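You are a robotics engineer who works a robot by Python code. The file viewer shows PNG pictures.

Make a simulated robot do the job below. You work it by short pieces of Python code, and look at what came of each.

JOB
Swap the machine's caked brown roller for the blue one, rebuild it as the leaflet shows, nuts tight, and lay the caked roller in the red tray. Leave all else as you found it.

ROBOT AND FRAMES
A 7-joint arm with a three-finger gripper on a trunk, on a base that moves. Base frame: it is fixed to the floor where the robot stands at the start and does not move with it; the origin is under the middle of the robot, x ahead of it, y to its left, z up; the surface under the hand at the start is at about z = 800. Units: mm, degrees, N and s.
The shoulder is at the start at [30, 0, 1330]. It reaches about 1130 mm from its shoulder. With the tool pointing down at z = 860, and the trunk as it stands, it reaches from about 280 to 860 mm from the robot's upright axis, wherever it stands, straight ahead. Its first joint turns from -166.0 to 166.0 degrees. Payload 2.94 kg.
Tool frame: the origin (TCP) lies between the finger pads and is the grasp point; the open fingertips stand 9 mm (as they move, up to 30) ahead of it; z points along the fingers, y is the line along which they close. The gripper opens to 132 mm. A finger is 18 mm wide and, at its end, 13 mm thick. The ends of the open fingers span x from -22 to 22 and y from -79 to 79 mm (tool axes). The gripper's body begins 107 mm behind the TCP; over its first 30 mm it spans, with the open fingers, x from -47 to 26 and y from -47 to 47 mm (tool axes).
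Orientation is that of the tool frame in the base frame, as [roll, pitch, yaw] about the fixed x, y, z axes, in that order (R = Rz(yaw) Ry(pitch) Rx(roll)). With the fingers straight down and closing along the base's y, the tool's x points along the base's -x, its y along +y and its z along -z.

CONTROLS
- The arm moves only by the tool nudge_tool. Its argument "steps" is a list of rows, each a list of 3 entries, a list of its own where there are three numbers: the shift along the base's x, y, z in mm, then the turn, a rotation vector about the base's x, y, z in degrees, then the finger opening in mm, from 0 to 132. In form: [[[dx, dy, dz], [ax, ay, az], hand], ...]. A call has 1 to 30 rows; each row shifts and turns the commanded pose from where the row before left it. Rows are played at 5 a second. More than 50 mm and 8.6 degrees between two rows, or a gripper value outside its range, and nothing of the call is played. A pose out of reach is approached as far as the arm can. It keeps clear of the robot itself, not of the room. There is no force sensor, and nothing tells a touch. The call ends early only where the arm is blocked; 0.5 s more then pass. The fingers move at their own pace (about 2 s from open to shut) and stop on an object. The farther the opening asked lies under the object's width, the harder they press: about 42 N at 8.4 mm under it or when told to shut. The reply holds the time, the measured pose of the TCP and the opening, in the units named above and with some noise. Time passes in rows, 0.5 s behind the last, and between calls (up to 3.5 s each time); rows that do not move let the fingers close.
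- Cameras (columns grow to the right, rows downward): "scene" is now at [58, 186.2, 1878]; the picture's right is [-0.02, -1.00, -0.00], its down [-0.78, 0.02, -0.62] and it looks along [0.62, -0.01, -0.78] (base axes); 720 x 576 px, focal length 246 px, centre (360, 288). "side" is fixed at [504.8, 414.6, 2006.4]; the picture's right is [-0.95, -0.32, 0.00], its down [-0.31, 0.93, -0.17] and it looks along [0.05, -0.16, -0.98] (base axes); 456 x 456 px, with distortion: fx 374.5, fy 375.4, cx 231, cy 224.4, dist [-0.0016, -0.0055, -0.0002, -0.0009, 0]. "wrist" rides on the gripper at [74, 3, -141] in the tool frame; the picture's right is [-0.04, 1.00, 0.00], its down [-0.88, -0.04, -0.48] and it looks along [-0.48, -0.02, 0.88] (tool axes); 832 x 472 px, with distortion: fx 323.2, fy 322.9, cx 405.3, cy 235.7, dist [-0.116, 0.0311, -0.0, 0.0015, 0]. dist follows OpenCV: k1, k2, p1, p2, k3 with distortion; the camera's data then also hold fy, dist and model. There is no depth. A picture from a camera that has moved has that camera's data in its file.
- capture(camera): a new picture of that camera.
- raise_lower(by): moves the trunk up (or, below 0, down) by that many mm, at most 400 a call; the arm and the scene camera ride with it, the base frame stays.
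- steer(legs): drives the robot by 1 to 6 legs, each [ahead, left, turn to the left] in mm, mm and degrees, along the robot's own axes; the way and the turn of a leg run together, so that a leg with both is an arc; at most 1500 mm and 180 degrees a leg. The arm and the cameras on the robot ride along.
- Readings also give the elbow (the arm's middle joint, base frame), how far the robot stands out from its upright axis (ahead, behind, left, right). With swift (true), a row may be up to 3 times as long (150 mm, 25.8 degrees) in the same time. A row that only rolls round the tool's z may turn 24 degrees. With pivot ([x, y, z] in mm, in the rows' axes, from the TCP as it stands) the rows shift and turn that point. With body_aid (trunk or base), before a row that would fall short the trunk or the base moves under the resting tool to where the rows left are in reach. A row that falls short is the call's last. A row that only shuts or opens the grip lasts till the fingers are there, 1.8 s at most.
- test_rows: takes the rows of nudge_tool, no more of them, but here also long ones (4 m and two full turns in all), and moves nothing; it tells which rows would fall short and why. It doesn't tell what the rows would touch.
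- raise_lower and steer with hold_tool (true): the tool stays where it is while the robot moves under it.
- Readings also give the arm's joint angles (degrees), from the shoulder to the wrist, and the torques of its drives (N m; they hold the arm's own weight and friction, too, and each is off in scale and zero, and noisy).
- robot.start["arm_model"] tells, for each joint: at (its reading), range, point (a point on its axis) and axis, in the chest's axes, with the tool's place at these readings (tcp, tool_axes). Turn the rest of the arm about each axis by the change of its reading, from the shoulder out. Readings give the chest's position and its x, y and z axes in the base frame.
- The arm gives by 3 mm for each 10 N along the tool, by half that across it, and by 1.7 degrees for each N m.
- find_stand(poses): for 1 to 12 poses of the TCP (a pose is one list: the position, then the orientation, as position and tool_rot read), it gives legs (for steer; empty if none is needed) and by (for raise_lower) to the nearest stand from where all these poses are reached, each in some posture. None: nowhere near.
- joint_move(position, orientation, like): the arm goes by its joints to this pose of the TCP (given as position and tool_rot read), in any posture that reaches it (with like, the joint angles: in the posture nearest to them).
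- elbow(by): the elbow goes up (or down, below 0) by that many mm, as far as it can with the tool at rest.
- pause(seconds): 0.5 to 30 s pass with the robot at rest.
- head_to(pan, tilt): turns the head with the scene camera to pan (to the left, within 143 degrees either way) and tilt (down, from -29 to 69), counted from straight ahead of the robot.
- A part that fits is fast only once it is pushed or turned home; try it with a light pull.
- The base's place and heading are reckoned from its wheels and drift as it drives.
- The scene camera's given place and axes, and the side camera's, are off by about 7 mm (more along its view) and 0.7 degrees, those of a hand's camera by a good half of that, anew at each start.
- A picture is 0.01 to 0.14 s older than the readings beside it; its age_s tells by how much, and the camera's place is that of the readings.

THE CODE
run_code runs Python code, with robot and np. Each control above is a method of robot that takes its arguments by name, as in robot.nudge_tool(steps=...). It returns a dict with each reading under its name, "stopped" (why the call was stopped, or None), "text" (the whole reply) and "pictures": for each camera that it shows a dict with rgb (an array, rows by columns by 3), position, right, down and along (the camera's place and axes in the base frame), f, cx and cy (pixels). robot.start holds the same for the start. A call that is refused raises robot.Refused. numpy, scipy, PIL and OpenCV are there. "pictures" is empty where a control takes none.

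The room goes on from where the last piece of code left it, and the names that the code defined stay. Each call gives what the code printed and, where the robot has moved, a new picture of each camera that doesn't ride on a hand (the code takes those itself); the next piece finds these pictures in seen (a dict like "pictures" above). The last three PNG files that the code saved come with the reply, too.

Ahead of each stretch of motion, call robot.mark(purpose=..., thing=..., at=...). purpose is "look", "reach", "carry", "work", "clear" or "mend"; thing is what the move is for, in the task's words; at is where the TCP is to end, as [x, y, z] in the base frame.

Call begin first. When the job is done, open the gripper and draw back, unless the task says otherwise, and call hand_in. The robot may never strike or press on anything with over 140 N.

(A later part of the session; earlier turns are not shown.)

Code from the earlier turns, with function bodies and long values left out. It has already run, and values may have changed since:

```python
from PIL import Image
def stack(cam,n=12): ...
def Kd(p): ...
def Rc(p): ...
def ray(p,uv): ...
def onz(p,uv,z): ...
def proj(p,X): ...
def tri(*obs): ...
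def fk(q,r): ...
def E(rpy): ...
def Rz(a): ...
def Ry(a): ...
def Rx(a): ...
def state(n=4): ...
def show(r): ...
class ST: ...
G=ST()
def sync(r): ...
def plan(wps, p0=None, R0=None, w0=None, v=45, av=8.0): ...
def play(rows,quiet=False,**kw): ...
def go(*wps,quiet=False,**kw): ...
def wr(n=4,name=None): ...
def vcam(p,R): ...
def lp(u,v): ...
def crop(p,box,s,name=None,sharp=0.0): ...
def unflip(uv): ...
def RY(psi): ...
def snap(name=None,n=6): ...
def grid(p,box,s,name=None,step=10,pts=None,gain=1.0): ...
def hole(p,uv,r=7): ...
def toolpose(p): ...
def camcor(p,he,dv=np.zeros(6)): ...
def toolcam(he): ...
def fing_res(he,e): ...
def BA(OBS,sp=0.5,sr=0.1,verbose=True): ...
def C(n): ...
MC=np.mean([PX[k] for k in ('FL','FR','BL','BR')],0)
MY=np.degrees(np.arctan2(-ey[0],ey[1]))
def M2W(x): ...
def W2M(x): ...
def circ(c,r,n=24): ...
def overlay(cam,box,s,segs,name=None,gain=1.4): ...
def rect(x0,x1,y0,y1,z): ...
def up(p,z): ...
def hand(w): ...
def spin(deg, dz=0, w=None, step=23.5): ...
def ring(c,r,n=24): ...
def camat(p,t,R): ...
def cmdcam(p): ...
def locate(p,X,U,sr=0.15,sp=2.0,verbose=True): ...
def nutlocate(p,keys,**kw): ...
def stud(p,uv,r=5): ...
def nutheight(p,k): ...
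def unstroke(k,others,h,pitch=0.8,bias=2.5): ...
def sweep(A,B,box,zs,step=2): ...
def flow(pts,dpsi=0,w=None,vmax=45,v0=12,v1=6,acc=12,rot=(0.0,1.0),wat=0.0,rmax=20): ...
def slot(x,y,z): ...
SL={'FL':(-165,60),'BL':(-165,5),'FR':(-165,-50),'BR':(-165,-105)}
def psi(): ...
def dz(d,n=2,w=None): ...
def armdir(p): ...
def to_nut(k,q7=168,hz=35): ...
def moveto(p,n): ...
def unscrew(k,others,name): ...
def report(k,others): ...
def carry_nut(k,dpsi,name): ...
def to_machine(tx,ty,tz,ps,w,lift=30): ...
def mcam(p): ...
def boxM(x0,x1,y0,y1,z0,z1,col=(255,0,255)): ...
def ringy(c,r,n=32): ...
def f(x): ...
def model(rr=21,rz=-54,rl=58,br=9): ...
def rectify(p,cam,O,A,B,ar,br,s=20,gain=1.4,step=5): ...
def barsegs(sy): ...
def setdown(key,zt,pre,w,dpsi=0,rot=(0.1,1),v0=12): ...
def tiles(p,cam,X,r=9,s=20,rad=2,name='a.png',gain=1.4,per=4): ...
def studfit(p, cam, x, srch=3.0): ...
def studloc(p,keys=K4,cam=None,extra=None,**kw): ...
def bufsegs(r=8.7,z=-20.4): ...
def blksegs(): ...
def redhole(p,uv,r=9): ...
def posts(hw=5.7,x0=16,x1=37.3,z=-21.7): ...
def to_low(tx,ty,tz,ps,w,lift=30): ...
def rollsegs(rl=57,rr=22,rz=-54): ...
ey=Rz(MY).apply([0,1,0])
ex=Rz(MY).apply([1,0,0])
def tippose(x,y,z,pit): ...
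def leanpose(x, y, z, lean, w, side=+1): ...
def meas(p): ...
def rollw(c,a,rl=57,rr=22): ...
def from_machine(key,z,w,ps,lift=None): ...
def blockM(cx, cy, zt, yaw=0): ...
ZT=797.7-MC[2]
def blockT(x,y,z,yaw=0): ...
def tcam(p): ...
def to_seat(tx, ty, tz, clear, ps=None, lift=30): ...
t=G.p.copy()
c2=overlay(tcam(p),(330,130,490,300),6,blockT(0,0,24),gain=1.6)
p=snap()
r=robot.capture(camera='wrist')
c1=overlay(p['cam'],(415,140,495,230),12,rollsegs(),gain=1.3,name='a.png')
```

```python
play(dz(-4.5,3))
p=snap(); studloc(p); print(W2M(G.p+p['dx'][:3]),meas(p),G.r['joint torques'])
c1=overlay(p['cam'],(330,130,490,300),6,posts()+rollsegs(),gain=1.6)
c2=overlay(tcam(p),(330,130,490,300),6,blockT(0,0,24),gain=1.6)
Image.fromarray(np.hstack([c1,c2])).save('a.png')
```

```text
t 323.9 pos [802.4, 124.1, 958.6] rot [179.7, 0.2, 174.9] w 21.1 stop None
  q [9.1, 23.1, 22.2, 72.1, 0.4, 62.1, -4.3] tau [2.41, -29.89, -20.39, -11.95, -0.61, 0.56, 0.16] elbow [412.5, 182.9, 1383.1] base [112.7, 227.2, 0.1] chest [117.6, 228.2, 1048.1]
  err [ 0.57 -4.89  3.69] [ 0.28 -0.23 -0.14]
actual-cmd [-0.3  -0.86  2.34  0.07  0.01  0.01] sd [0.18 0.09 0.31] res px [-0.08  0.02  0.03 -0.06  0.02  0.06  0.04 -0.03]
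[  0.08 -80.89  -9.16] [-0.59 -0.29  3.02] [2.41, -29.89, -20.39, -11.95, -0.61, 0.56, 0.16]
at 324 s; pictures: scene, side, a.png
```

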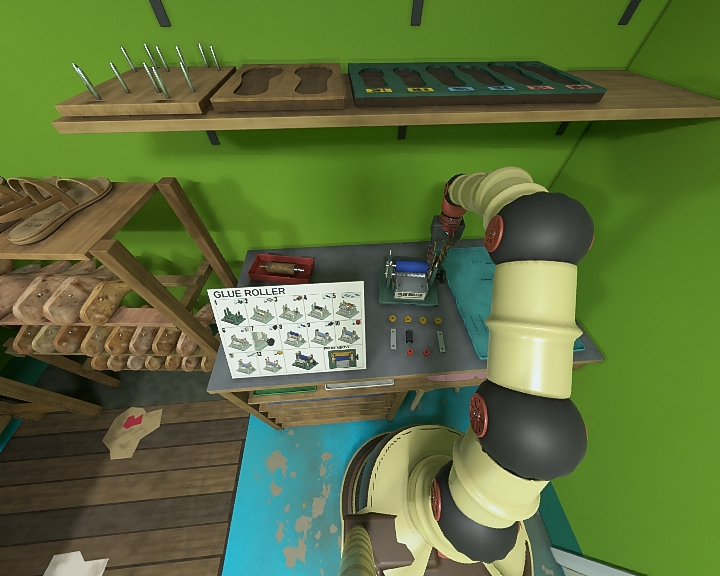

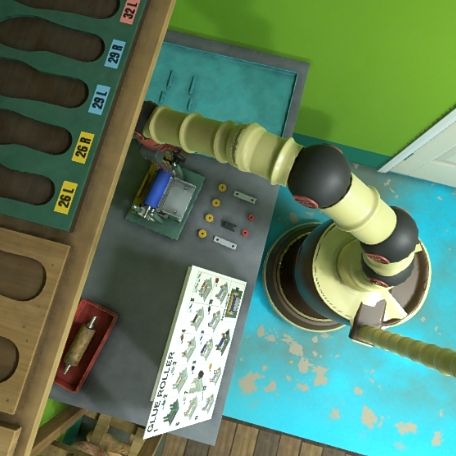

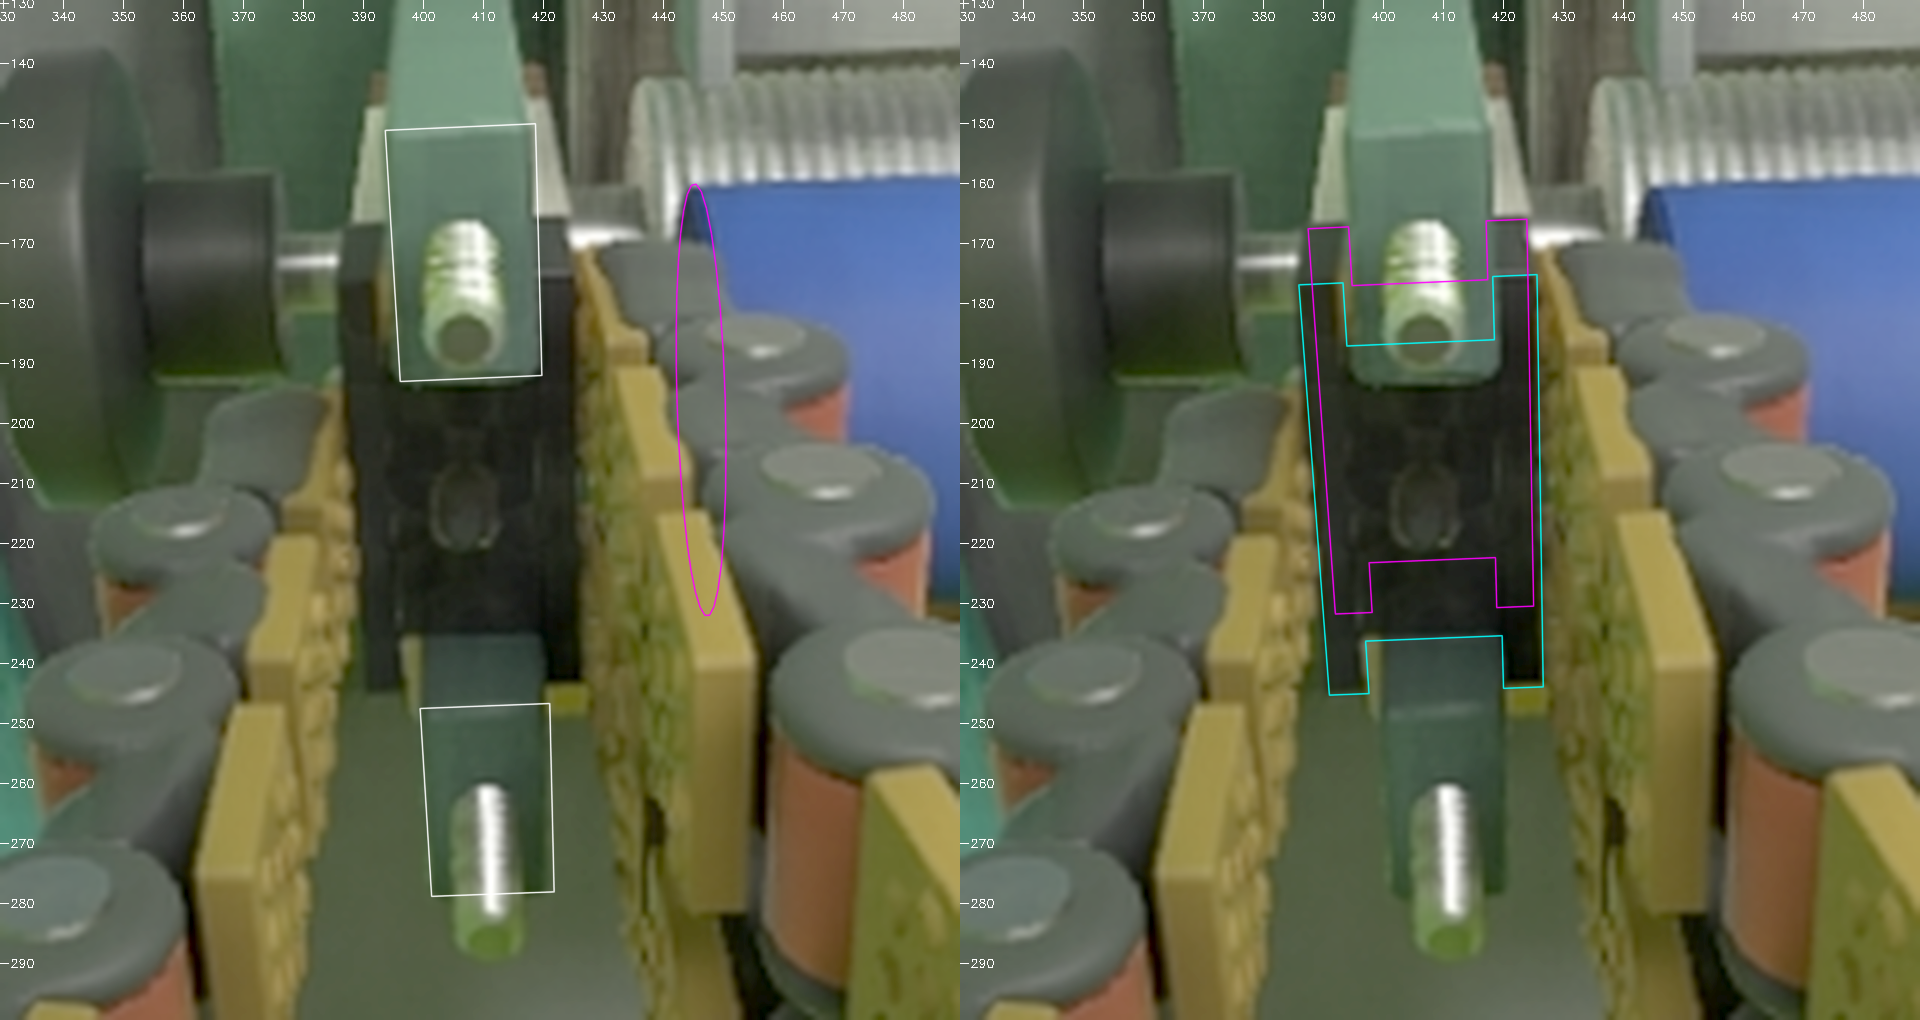

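```python
play(dz(-2.8,2))
p=snap(n=3); studloc(p); print(W2M(G.p+p['dx'][:3]),meas(p),G.r['joint torques'])
robot.mark(purpose='clear',thing='right black block',at=M2W([0,-82,25]).tolist())
play([[(-ey*1.0+[0,0,.6]).tolist(),[0,0,0],25.0],[(-ey*1.2+[0,0,.6]).tolist(),[0,0,0],25.0]]+hand(25))
p=snap(); studloc(p); print(W2M(G.p+p['dx'][:3]),meas(p),G.r['joint torques'])
c1=overlay(p['cam'],(330,130,490,300),6,posts()+rollsegs()+blockM(0,-80,-36.2),gain=1.6)
c2=grid(p,(330,130,490,300),6,gain=1.8)
Image.fromarray(np.hstack([c1,c2])).save('a.png')
```

```text
t 324.5 pos [802.6, 125.1, 954.8] rot [179.8, 0.2, 174.9] w 21.1 stop None
  q [9.1, 23.2, 22.3, 72.1, 0.3, 61.9, -4.2] tau [1.9, -31.01, -19.04, -11.68, -0.42, 0.59, -0.03] elbow [417.3, 182.0, 1381.3] base [112.7, 227.2, 0.1] chest [117.6, 228.2, 1048.1]
  err [ 0.77 -3.89  2.69] [ 0.18 -0.22 -0.14]
actual-cmd [ 0.2  -0.64  1.61  0.14  0.07  0.06] sd [0.18 0.09 0.3 ] res px [-0.39  0.04  0.35 -0.16  0.08  0.27  0.03 -0.19]
[  0.55 -80.62 -12.69] [-0.78  0.41  2.02] [1.9, -31.01, -19.04, -11.68, -0.42, 0.59, -0.03]
t 325.5 pos [802.0, 123.4, 952.8] rot [179.7, 0.1, 174.9] w 24.9 stop None
  q [9.3, 23.2, 22.3, 72.2, 0.4, 61.9, -4.5] tau [1.7, -31.51, -21.21, -13.94, -0.49, -0.01, -0.03] elbow [416.2, 182.0, 1381.6] base [112.7, 227.2, 0.1] chest [116.9, 227.7, 1048.5]
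  err [ 0.36 -3.4  -0.51] [ 0.29 -0.13 -0.14]
actual-cmd [-0.95 -0.25  0.35  0.16  0.01 -0.04] sd [0.18 0.09 0.31] res px [-0.16  0.04  0.08 -0.2  -0.03  0.2   0.16 -0.08]
[ -0.62 -82.53 -12.75] [-1.36  0.55  0.37] [1.7, -31.51, -21.21, -13.94, -0.49, -0.01, -0.03]
at 326 s; pictures: scene, side, a.png
```

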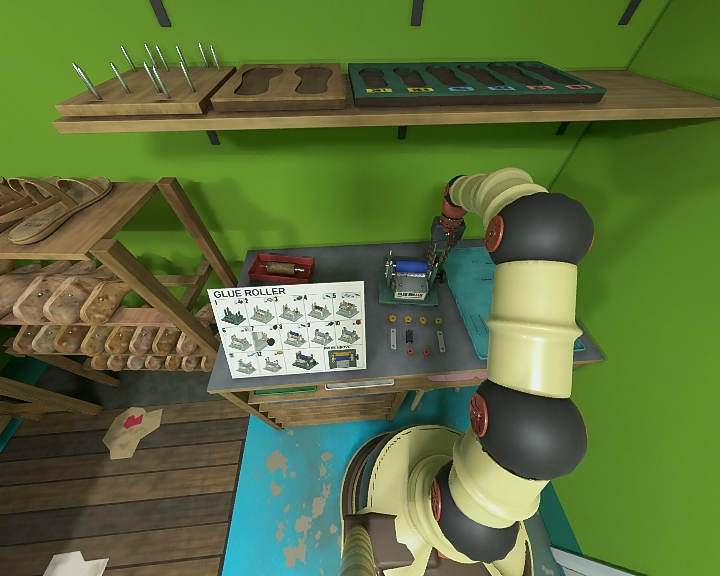

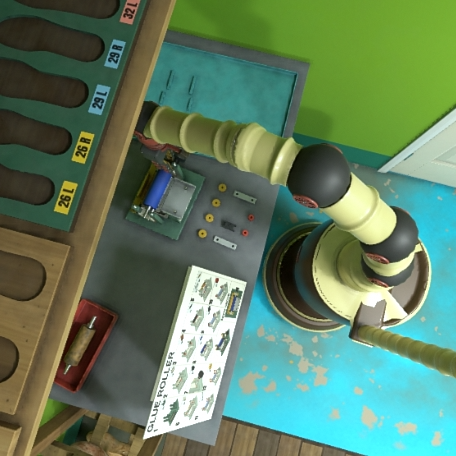

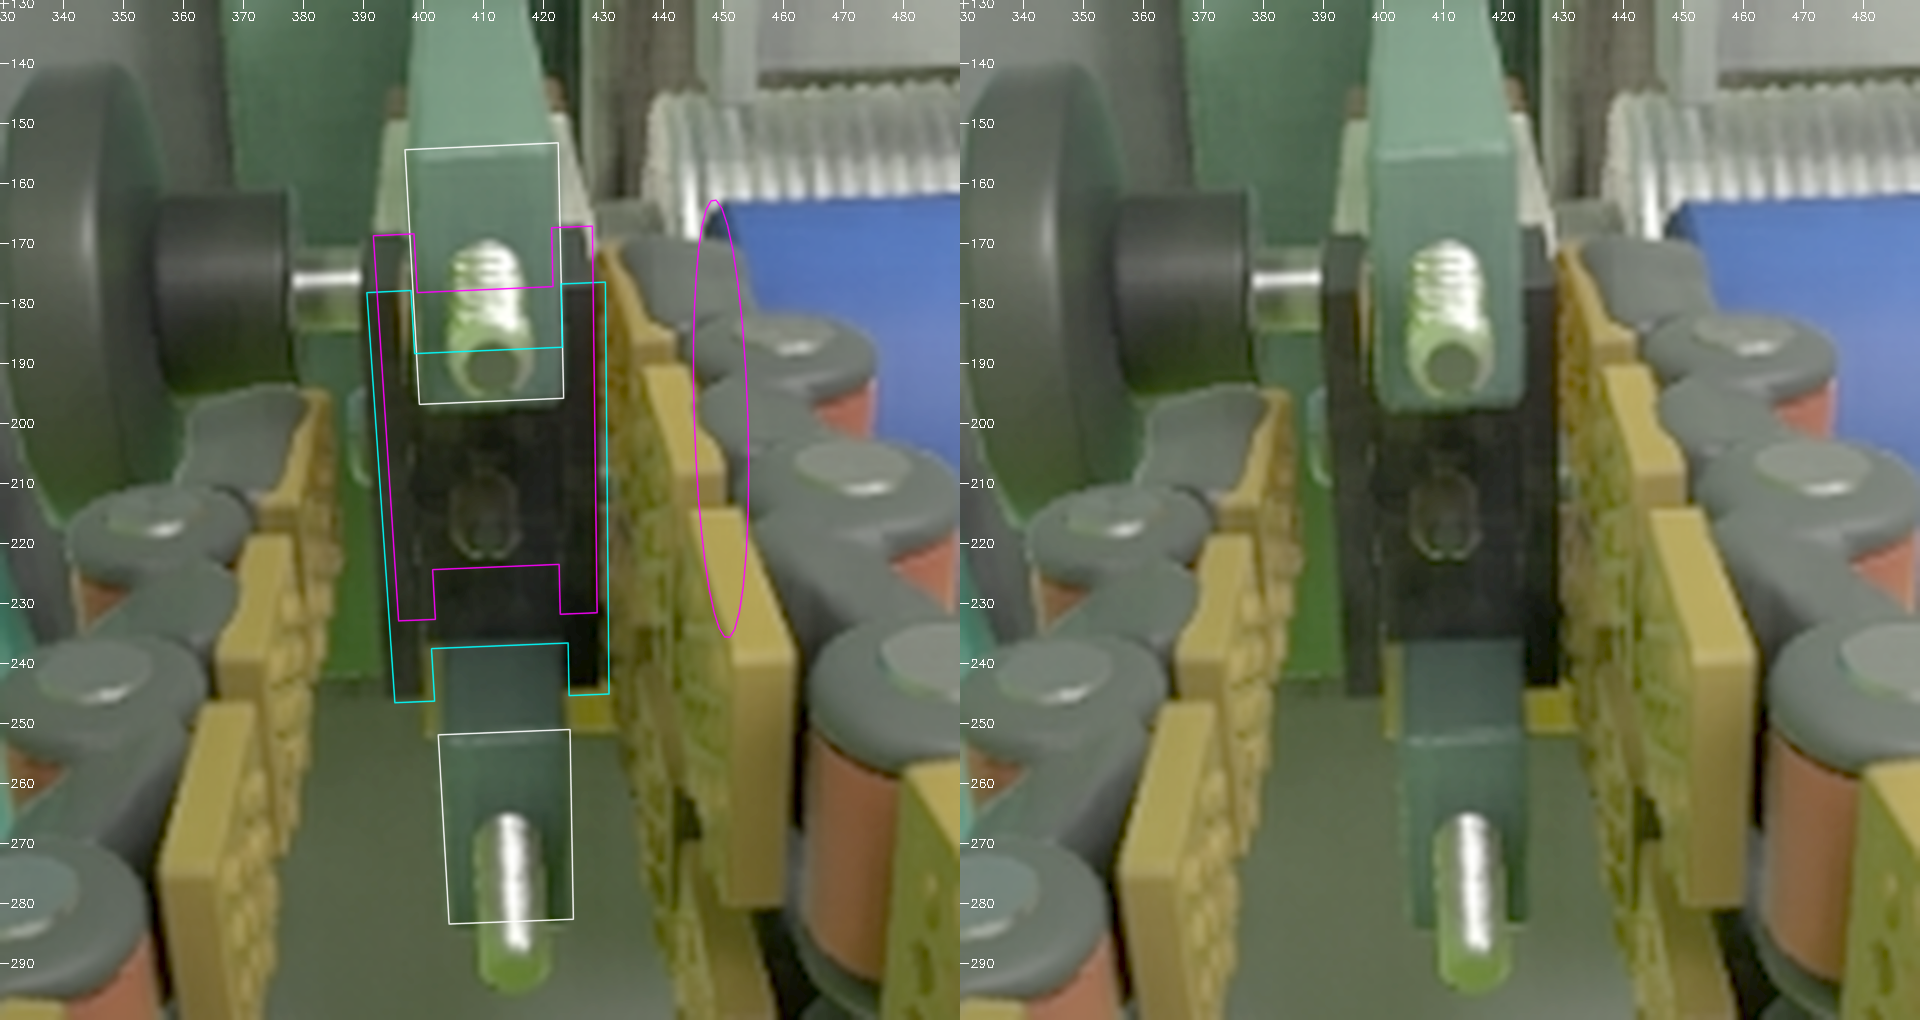

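```python
play(flow([up(G.p,20),up(G.p,46)+ey*1.5],v0=4,v1=12,vmax=16))
p=snap(); studloc(p); print(W2M(G.p+p['dx'][:3]),meas(p),G.r['joint torques'])
c1=overlay(p['cam'],(350,110,700,260),5,posts()+rollsegs()+blockM(0,-80,-36.2),gain=1.6)
c2=grid(p,(350,110,700,260),5,gain=1.8)
Image.fromarray(np.vstack([c1,c2])).save('a.png')
```

```text
t 327.3 pos [802.3, 122.4, 999.7] rot [179.8, 0.1, 174.9] w 24.2 stop None
  q [9.1, 22.2, 20.0, 70.6, 0.3, 66.7, -4.2] tau [-0.17, -31.08, -20.91, -13.59, -0.05, -0.06, 0.09] elbow [403.0, 184.5, 1393.9] base [112.7, 227.2, 0.1] chest [116.8, 227.3, 1048.5]
  err [ 0.53 -5.9   0.39] [ 0.19 -0.12 -0.14]
actual-cmd [-0.29 -0.65 -0.24  0.06  0.03 -0.04] sd [0.2  0.15 0.38] res px [-0.14  0.05  0.09 -0.14  0.06  0.14  0.   -0.07]
[  0.06 -81.38  32.66] [-0.95 -0.6  -0.29] [-0.17, -31.08, -20.91, -13.59, -0.05, -0.06, 0.09]
at 327 s; pictures: scene, side, a.png
```

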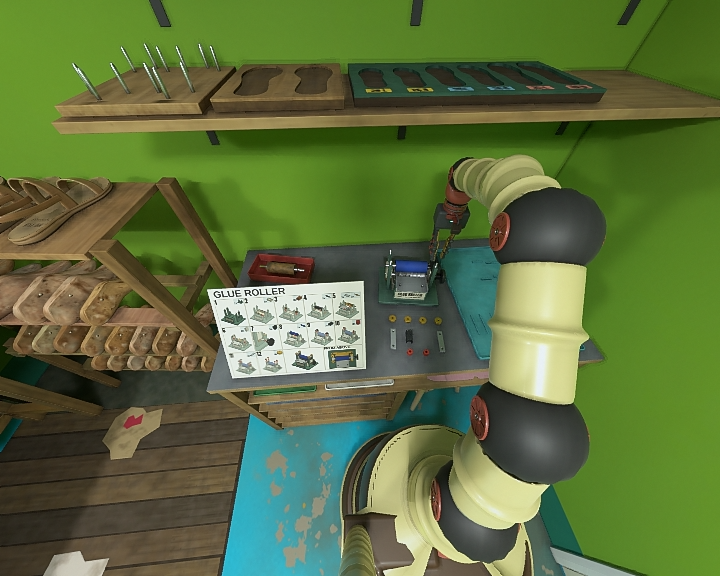

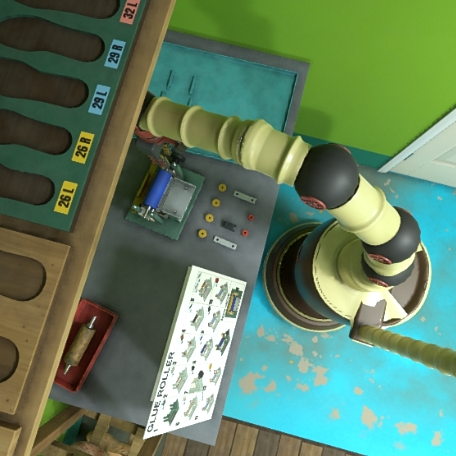

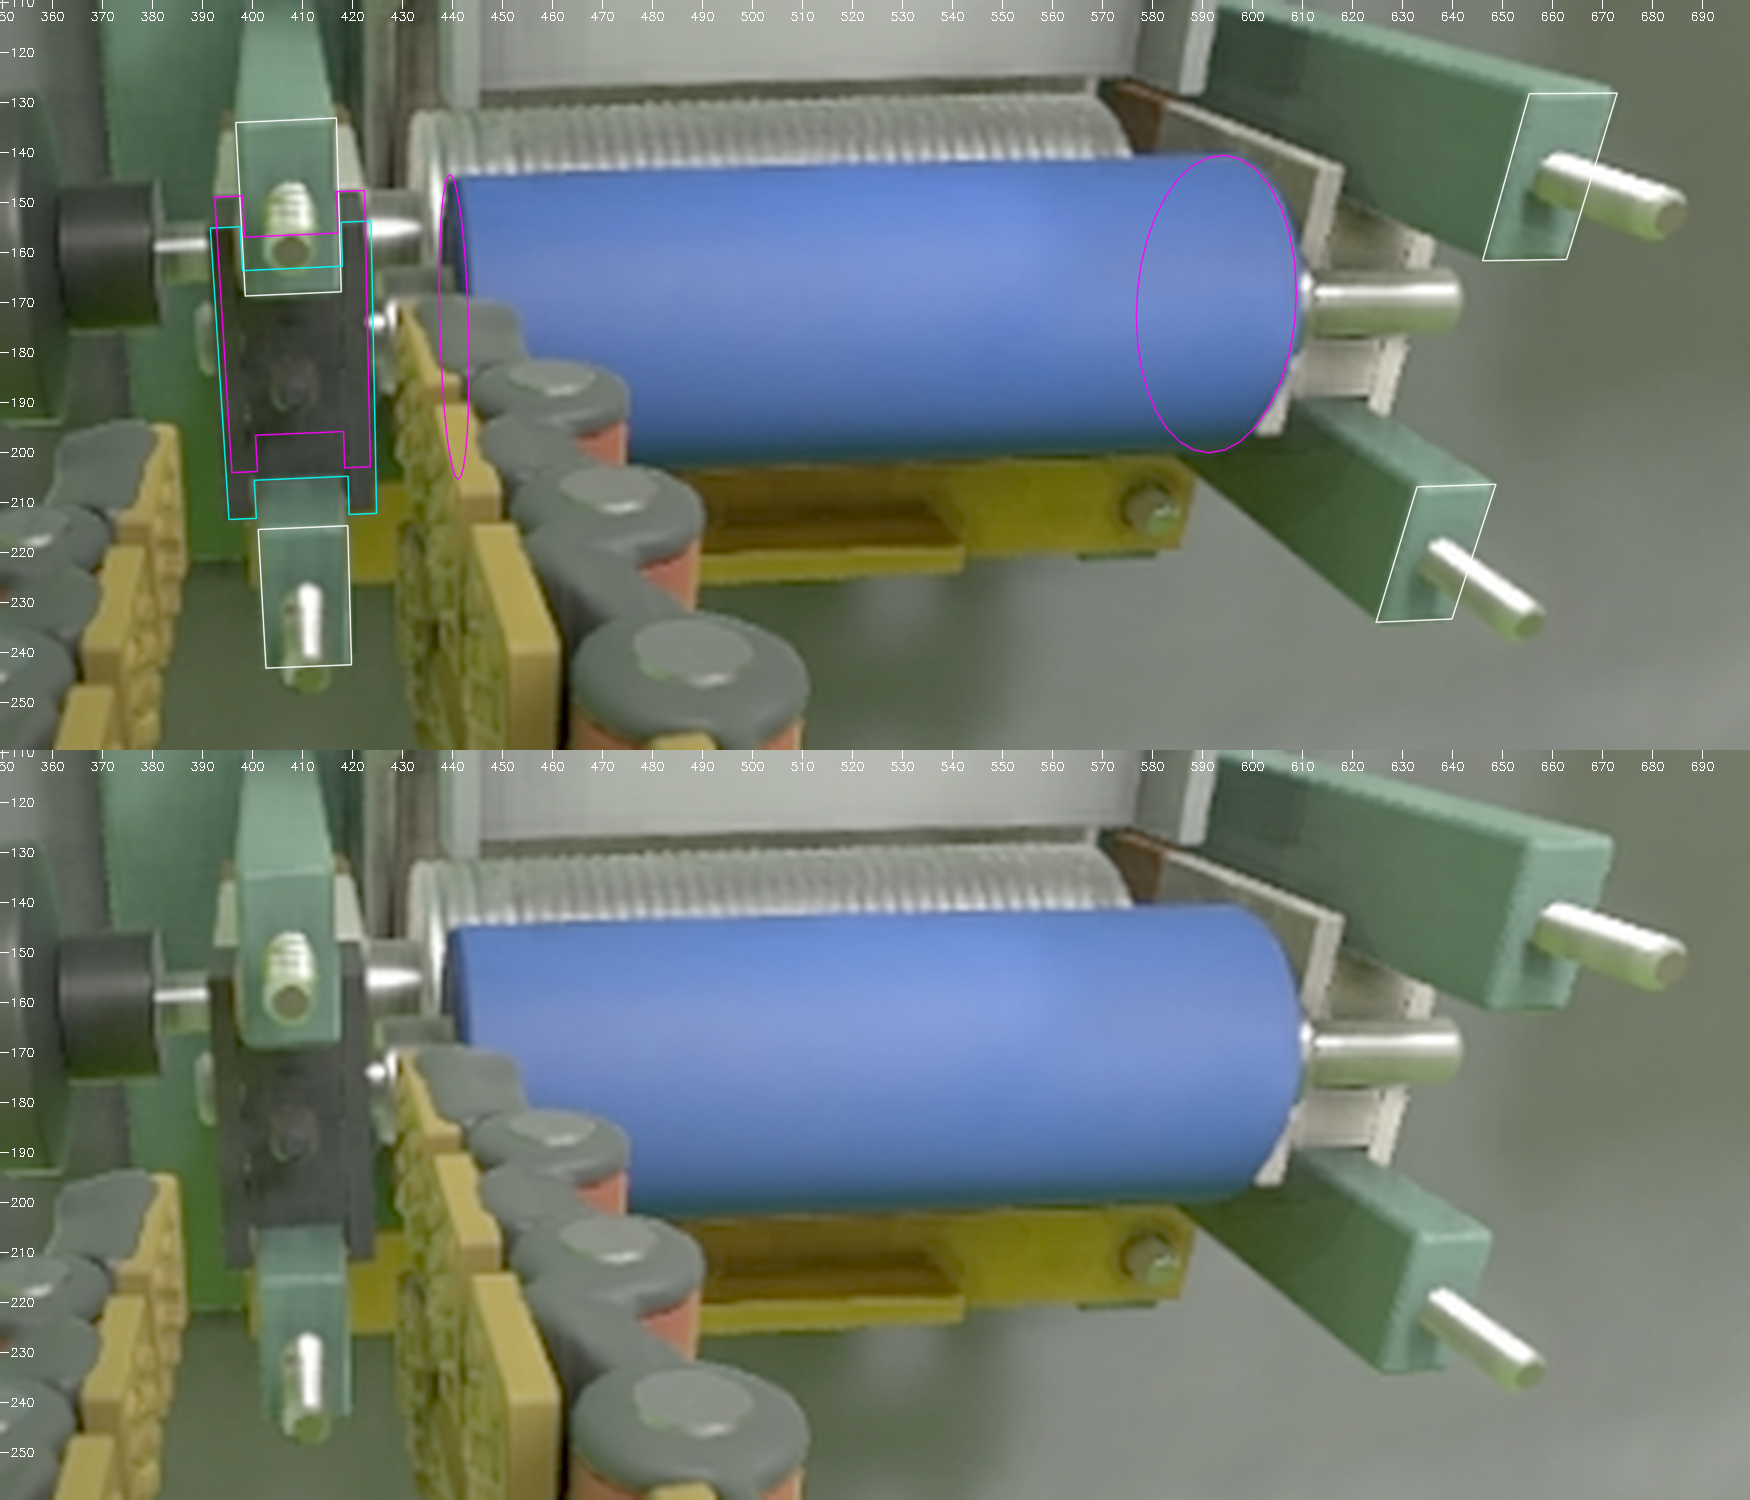

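```python
robot.mark(purpose='reach',thing='left black block',at=slot(*SL['blkL'],838.5).tolist())
from_machine('blkL',856,32,MY)
p=snap(); print(meas(p)); cam=mcam(p); Xd=p
print(ZT, SL)
c1=overlay(cam,(330,130,490,300),6,blockM(*SL['blkL'],ZT+17),gain=1.6)
c2=grid(p,(330,130,490,300),6,gain=1.8)
Image.fromarray(np.hstack([c1,c2])).save('a.png')
```

```text
t 330.8 pos [574.6, 228.7, 856.5] rot [180.0, -0.1, 175.0] w 31.8 stop None
  q [-0.1, -3.4, 38.3, 108.3, 0.1, 36.6, 5.1] tau [0.63, -18.11, -16.22, -10.17, 0.15, -0.1, 0.09] elbow [290.4, 228.1, 1430.8] base [112.7, 227.2, 0.1] chest [115.1, 228.4, 1047.7]
  err [-0.16 -5.32  0.5 ] [ 0.01  0.1  -0.04]
[-1.39 -0.08 -0.87]
-168.7058555815487 {'FL': (-165, 60), 'BL': (-165, 5), 'FR': (-165, -50), 'BR': (-165, -105), 'barR': (-245, -105), 'barL': (-245, 60), 'blkR': (-235, -50), 'blkL': (-235, 5), 'bufL': (-292, 5), 'bufR': (-292, -50)}
at 331 s; pictures: scene, side, a.png
```

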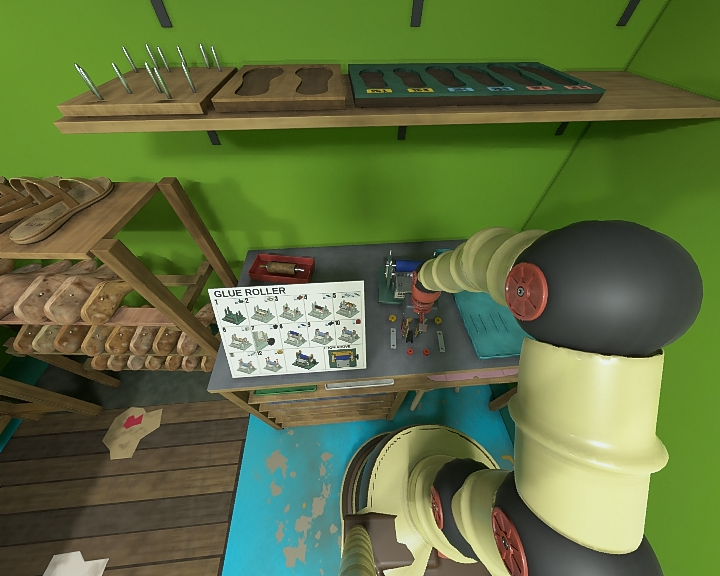

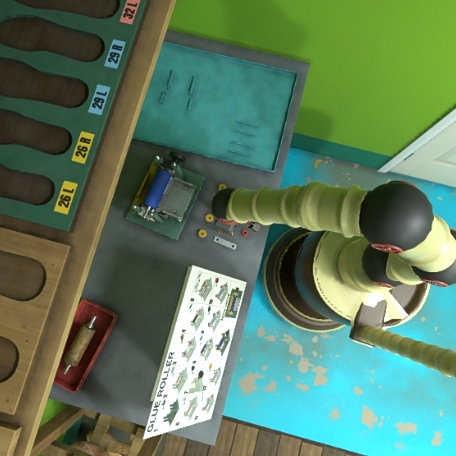

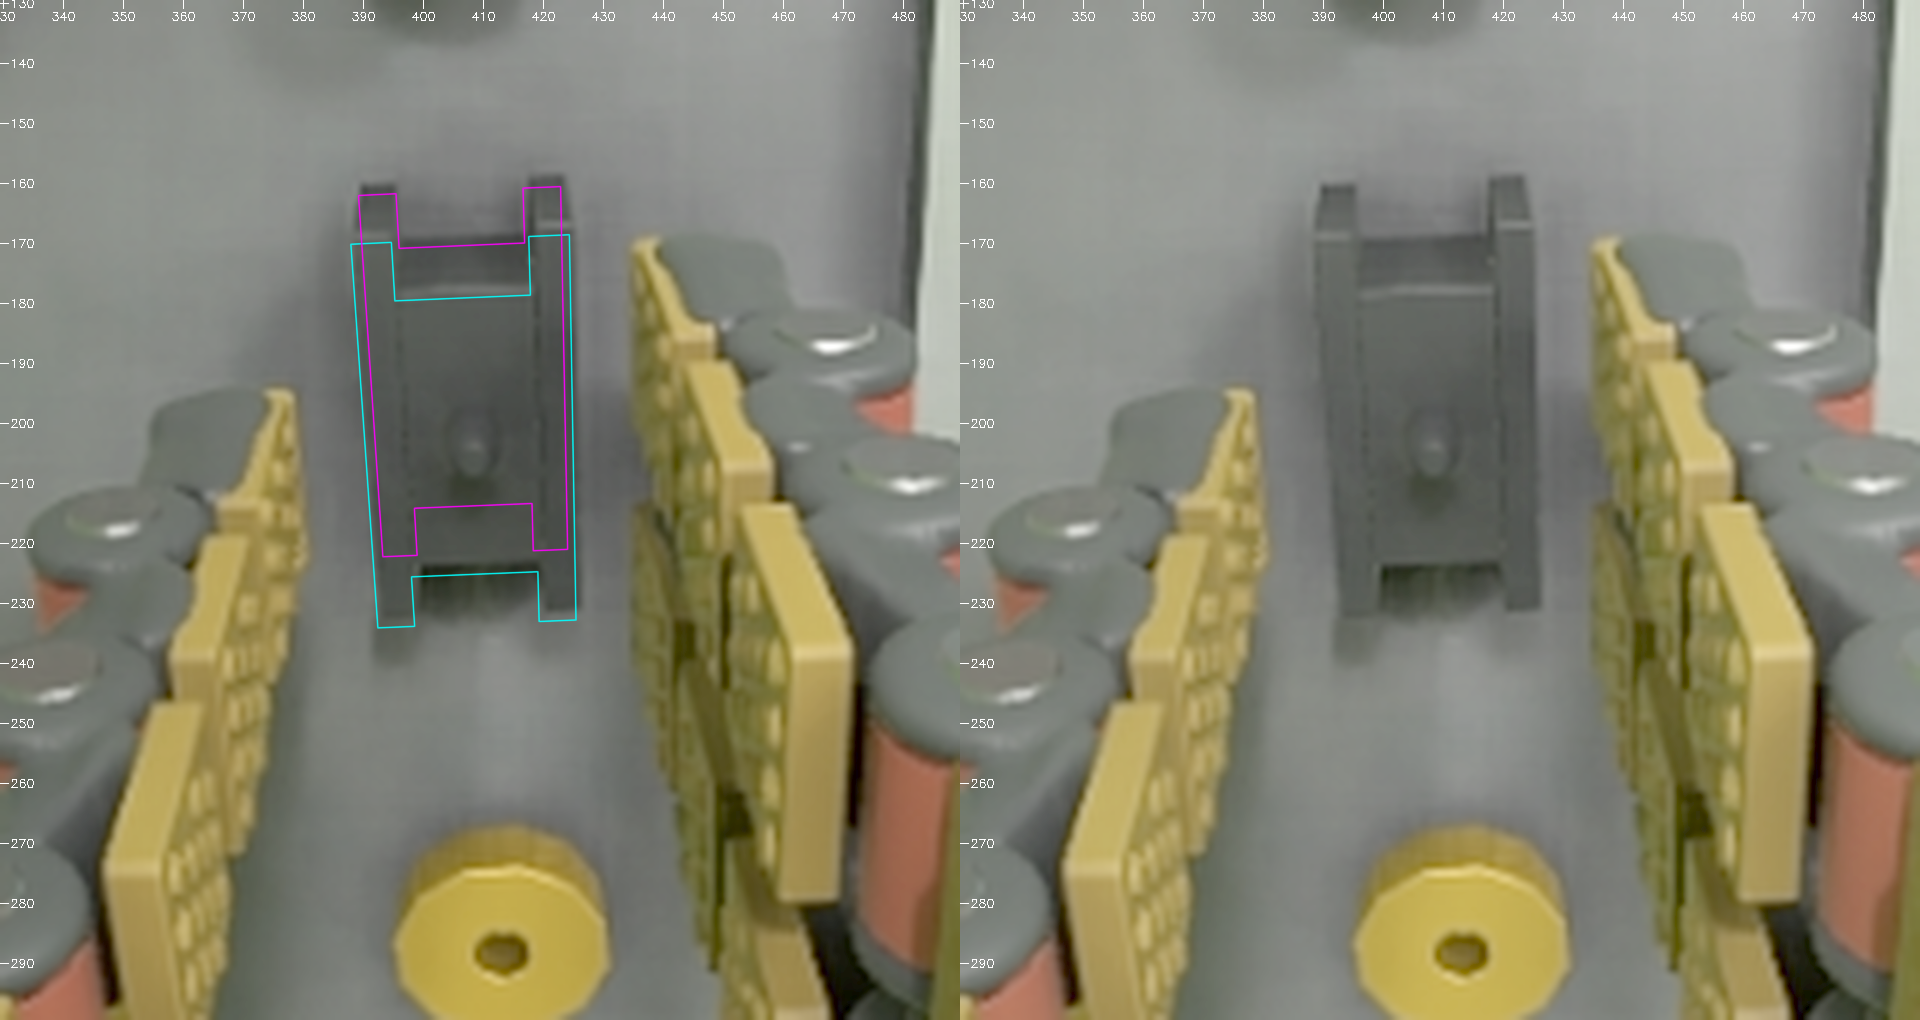

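```python
G.p=G.p+[0,0,-.6]
t=G.p+ex*.3+ey*.5; t[2]=839.2
play(flow([t],v0=8,v1=4)+hand(11))
p=snap(); print(meas(p)); Xe=p
c2=overlay(tcam(p),(330,130,490,300),6,blockT(0,0,24.5),gain=1.6,name='a.png')
```

```text
t 332.9 pos [576.6, 228.4, 840.8] rot [-179.9, 0.3, 174.8] w 21.2 stop None
  q [-0.1, -2.4, 39.4, 108.2, -0.1, 34.2, 5.3] tau [0.78, -19.23, -16.27, -9.58, 0.0, 0.05, 0.11] elbow [301.8, 226.9, 1425.0] base [112.7, 227.2, 0.1] chest [115.2, 228.4, 1047.7]
  err [ 1.5  -6.09  1.6 ] [-0.13 -0.29 -0.24]
[-0.06 -0.68  1.08]
at 333 s; pictures: scene, side, a.png
```

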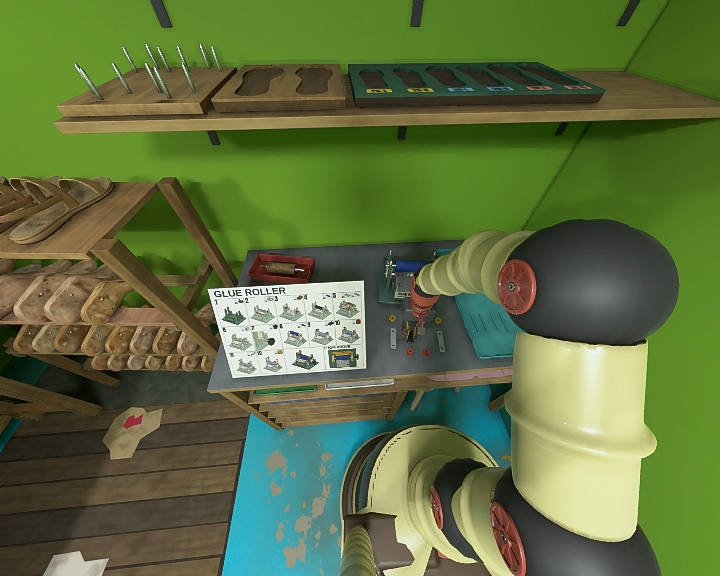

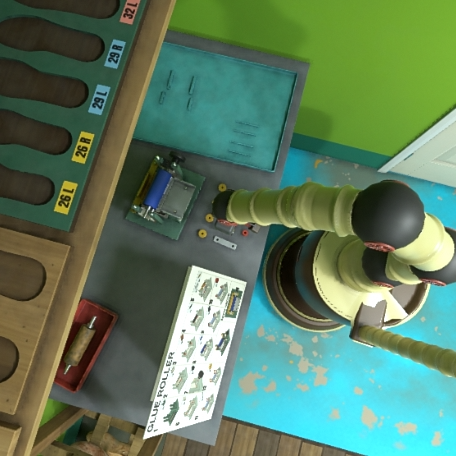

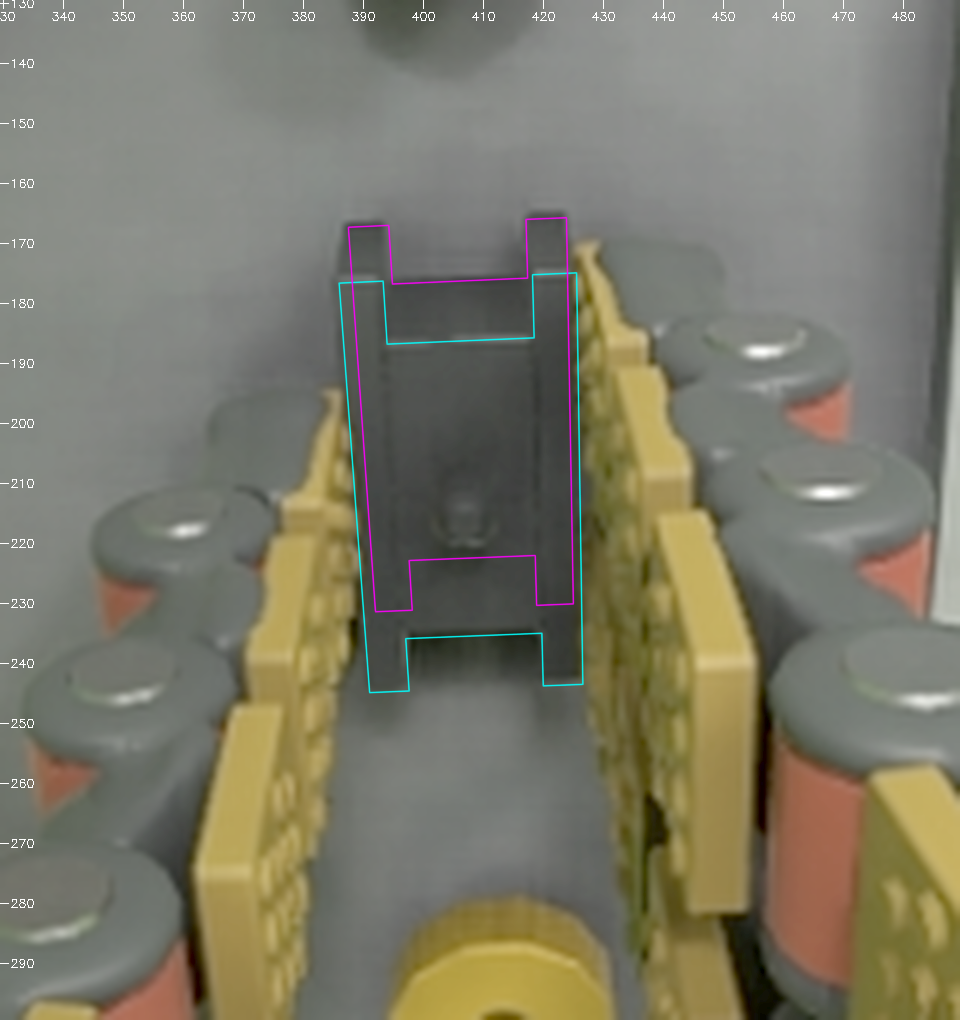

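```python
robot.mark(purpose='carry',thing='left black block',at=M2W([0.3,80,-11]).tolist())
to_seat(-0.7,80,26,53)
p=snap(); studloc(p); print(W2M(G.p+p['dx'][:3]),meas(p),G.r['joint torques'])
c1=overlay(p['cam'],(330,130,490,300),6,posts()+rollsegs(),gain=1.6)
c2=overlay(tcam(p),(330,130,490,300),6,blockT(0,0,25),gain=1.6)
Image.fromarray(np.hstack([c1,c2])).save('a.png')
```

```text
t 335.9 pos [818.4, 282.9, 992.6] rot [179.8, 0.1, 174.9] w 21.2 stop None
  q [-4.6, 23.7, 19.8, 69.4, 0.3, 66.7, 9.5] tau [-0.16, -32.03, -21.04, -12.48, 0.14, -0.06, 0.1] elbow [412.0, 250.2, 1388.1] base [112.7, 227.2, 0.1] chest [116.4, 228.4, 1048.6]
  err [ 3.74 -5.58  0.19] [ 0.19 -0.12 -0.14]
actual-cmd [ 1.01 -0.75 -0.26  0.18 -0.04 -0.05] sd [0.19 0.13 0.37] res px [-0.02 -0.08  0.13 -0.15 -0.29 -0.14  0.23  0.39]
[ 0.37 79.34 25.74] [ 1.84 -0.74 -0.27] [-0.16, -32.03, -21.04, -12.48, 0.14, -0.06, 0.1]
at 336 s; pictures: scene, side, a.png
```

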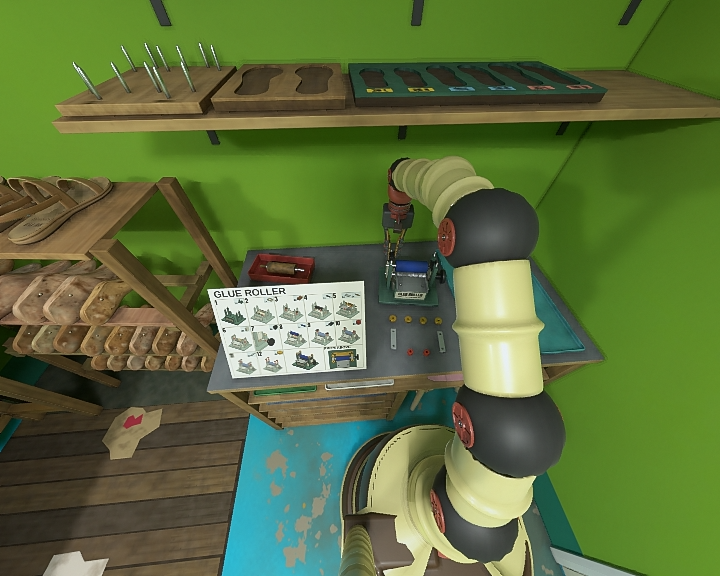

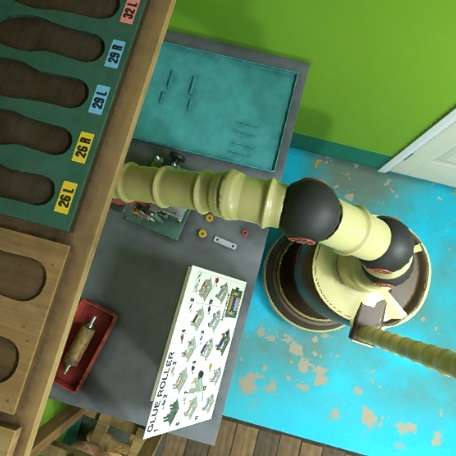

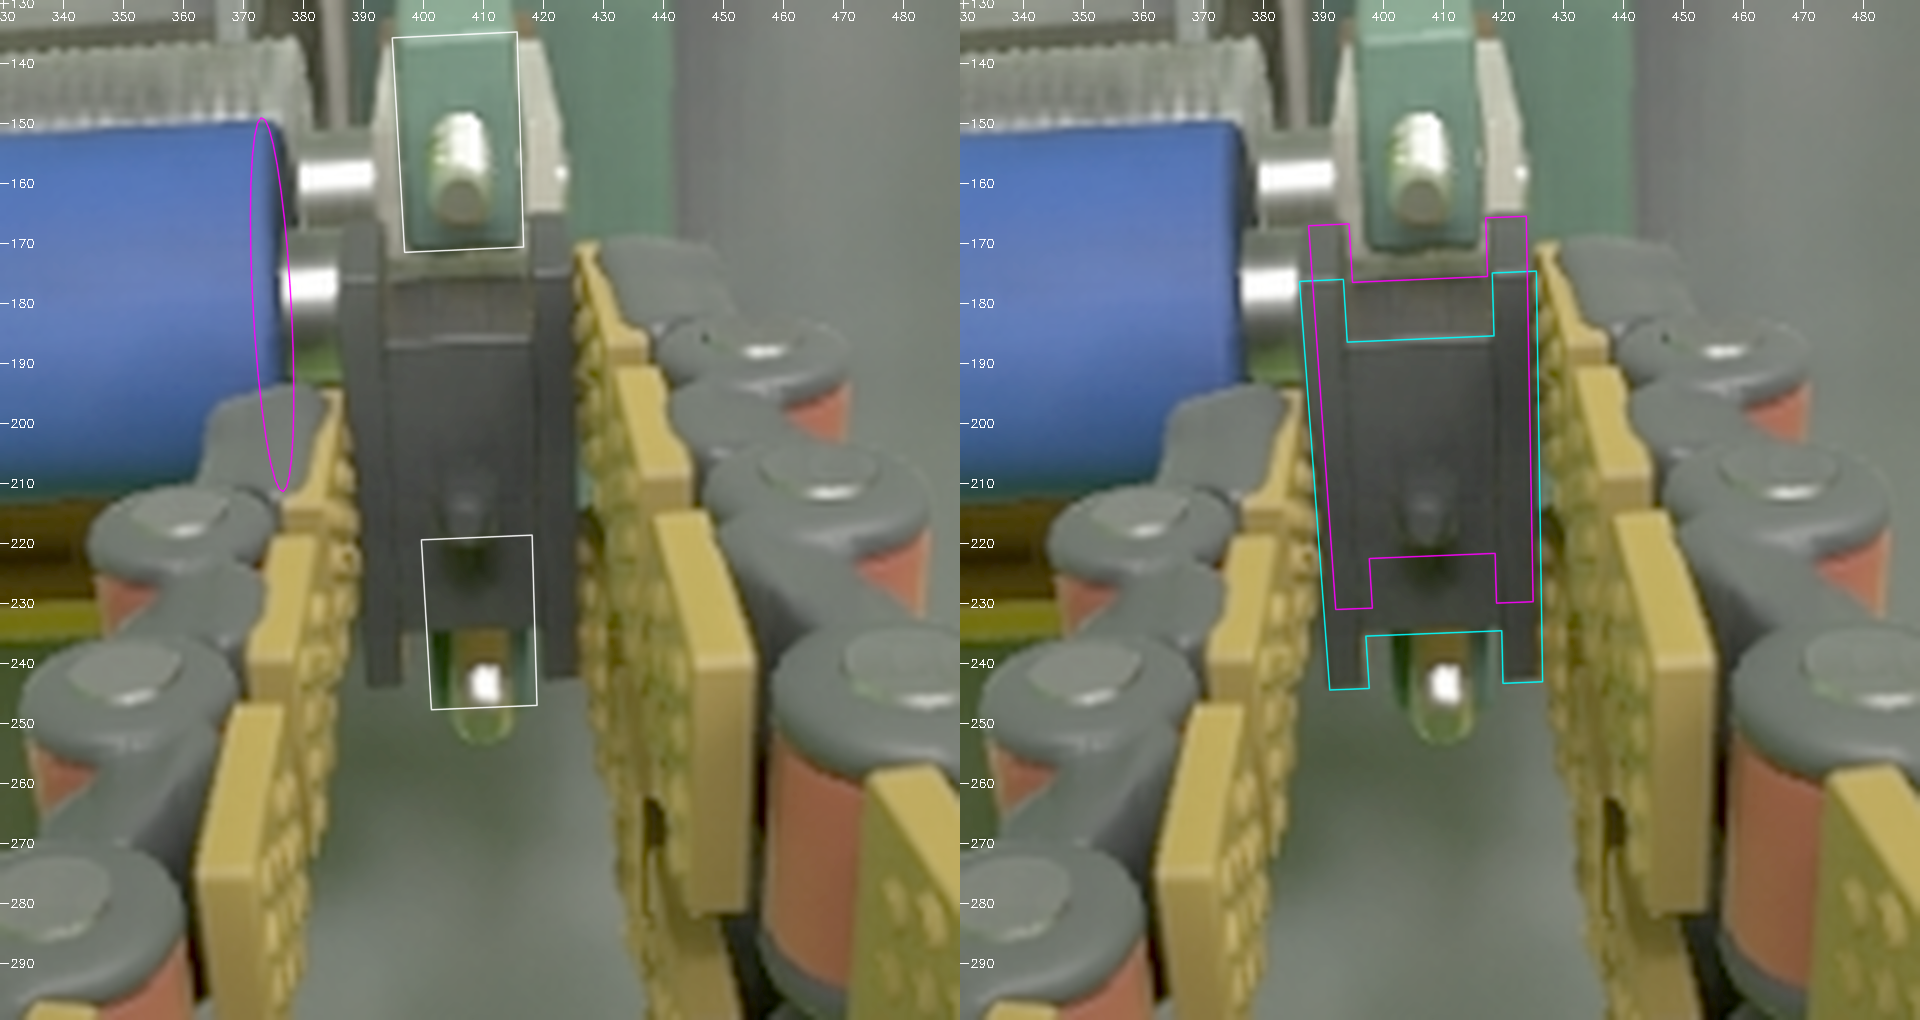

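```python
G.p=G.p+p['dx'][:3]
play(moveto(M2W([0.3,80.2,22]),1))
p=snap(); studloc(p); m=W2M(G.p+p['dx'][:3]); print(m,G.r['joint torques'])
if abs(m[0]-.3)<.6 and abs(m[1]-80.1)<.5:
    G.p=G.p+p['dx'][:3]*.5
    play(moveto(M2W([0.3,80.2,13]),3))
    p=snap(); studloc(p); m=W2M(G.p+p['dx'][:3]); print(m,G.r['joint torques'])
c1=overlay(p['cam'],(330,130,490,300),6,posts()+rollsegs(),gain=1.6)
c2=overlay(tcam(p),(330,130,490,300),6,blockT(0,0,25),gain=1.6)
Image.fromarray(np.hstack([c1,c2])).save('a.png')
```

```text
t 336.4 pos [816.6, 285.2, 990.0] rot [179.8, 0.1, 174.9] w 21.2 stop None
  q [-4.7, 23.6, 20.0, 69.6, 0.3, 66.3, 9.6] tau [0.7, -32.15, -20.72, -13.23, 0.17, 0.11, -0.02] elbow [414.6, 250.0, 1389.0] base [112.7, 227.2, 0.1] chest [116.4, 228.5, 1048.6]
  err [ 0.92 -3.39  1.59] [ 0.19 -0.12 -0.14]
actual-cmd [-0.63  0.21  0.16  0.06  0.06 -0.17] sd [0.19 0.13 0.37] res px [-0.2  -0.17  0.22 -0.03  0.01  0.19 -0.01 -0.02]
[-0.34 80.36 22.16] [0.7, -32.15, -20.72, -13.23, 0.17, 0.11, -0.02]
at 336 s; pictures: scene, side, a.png
```

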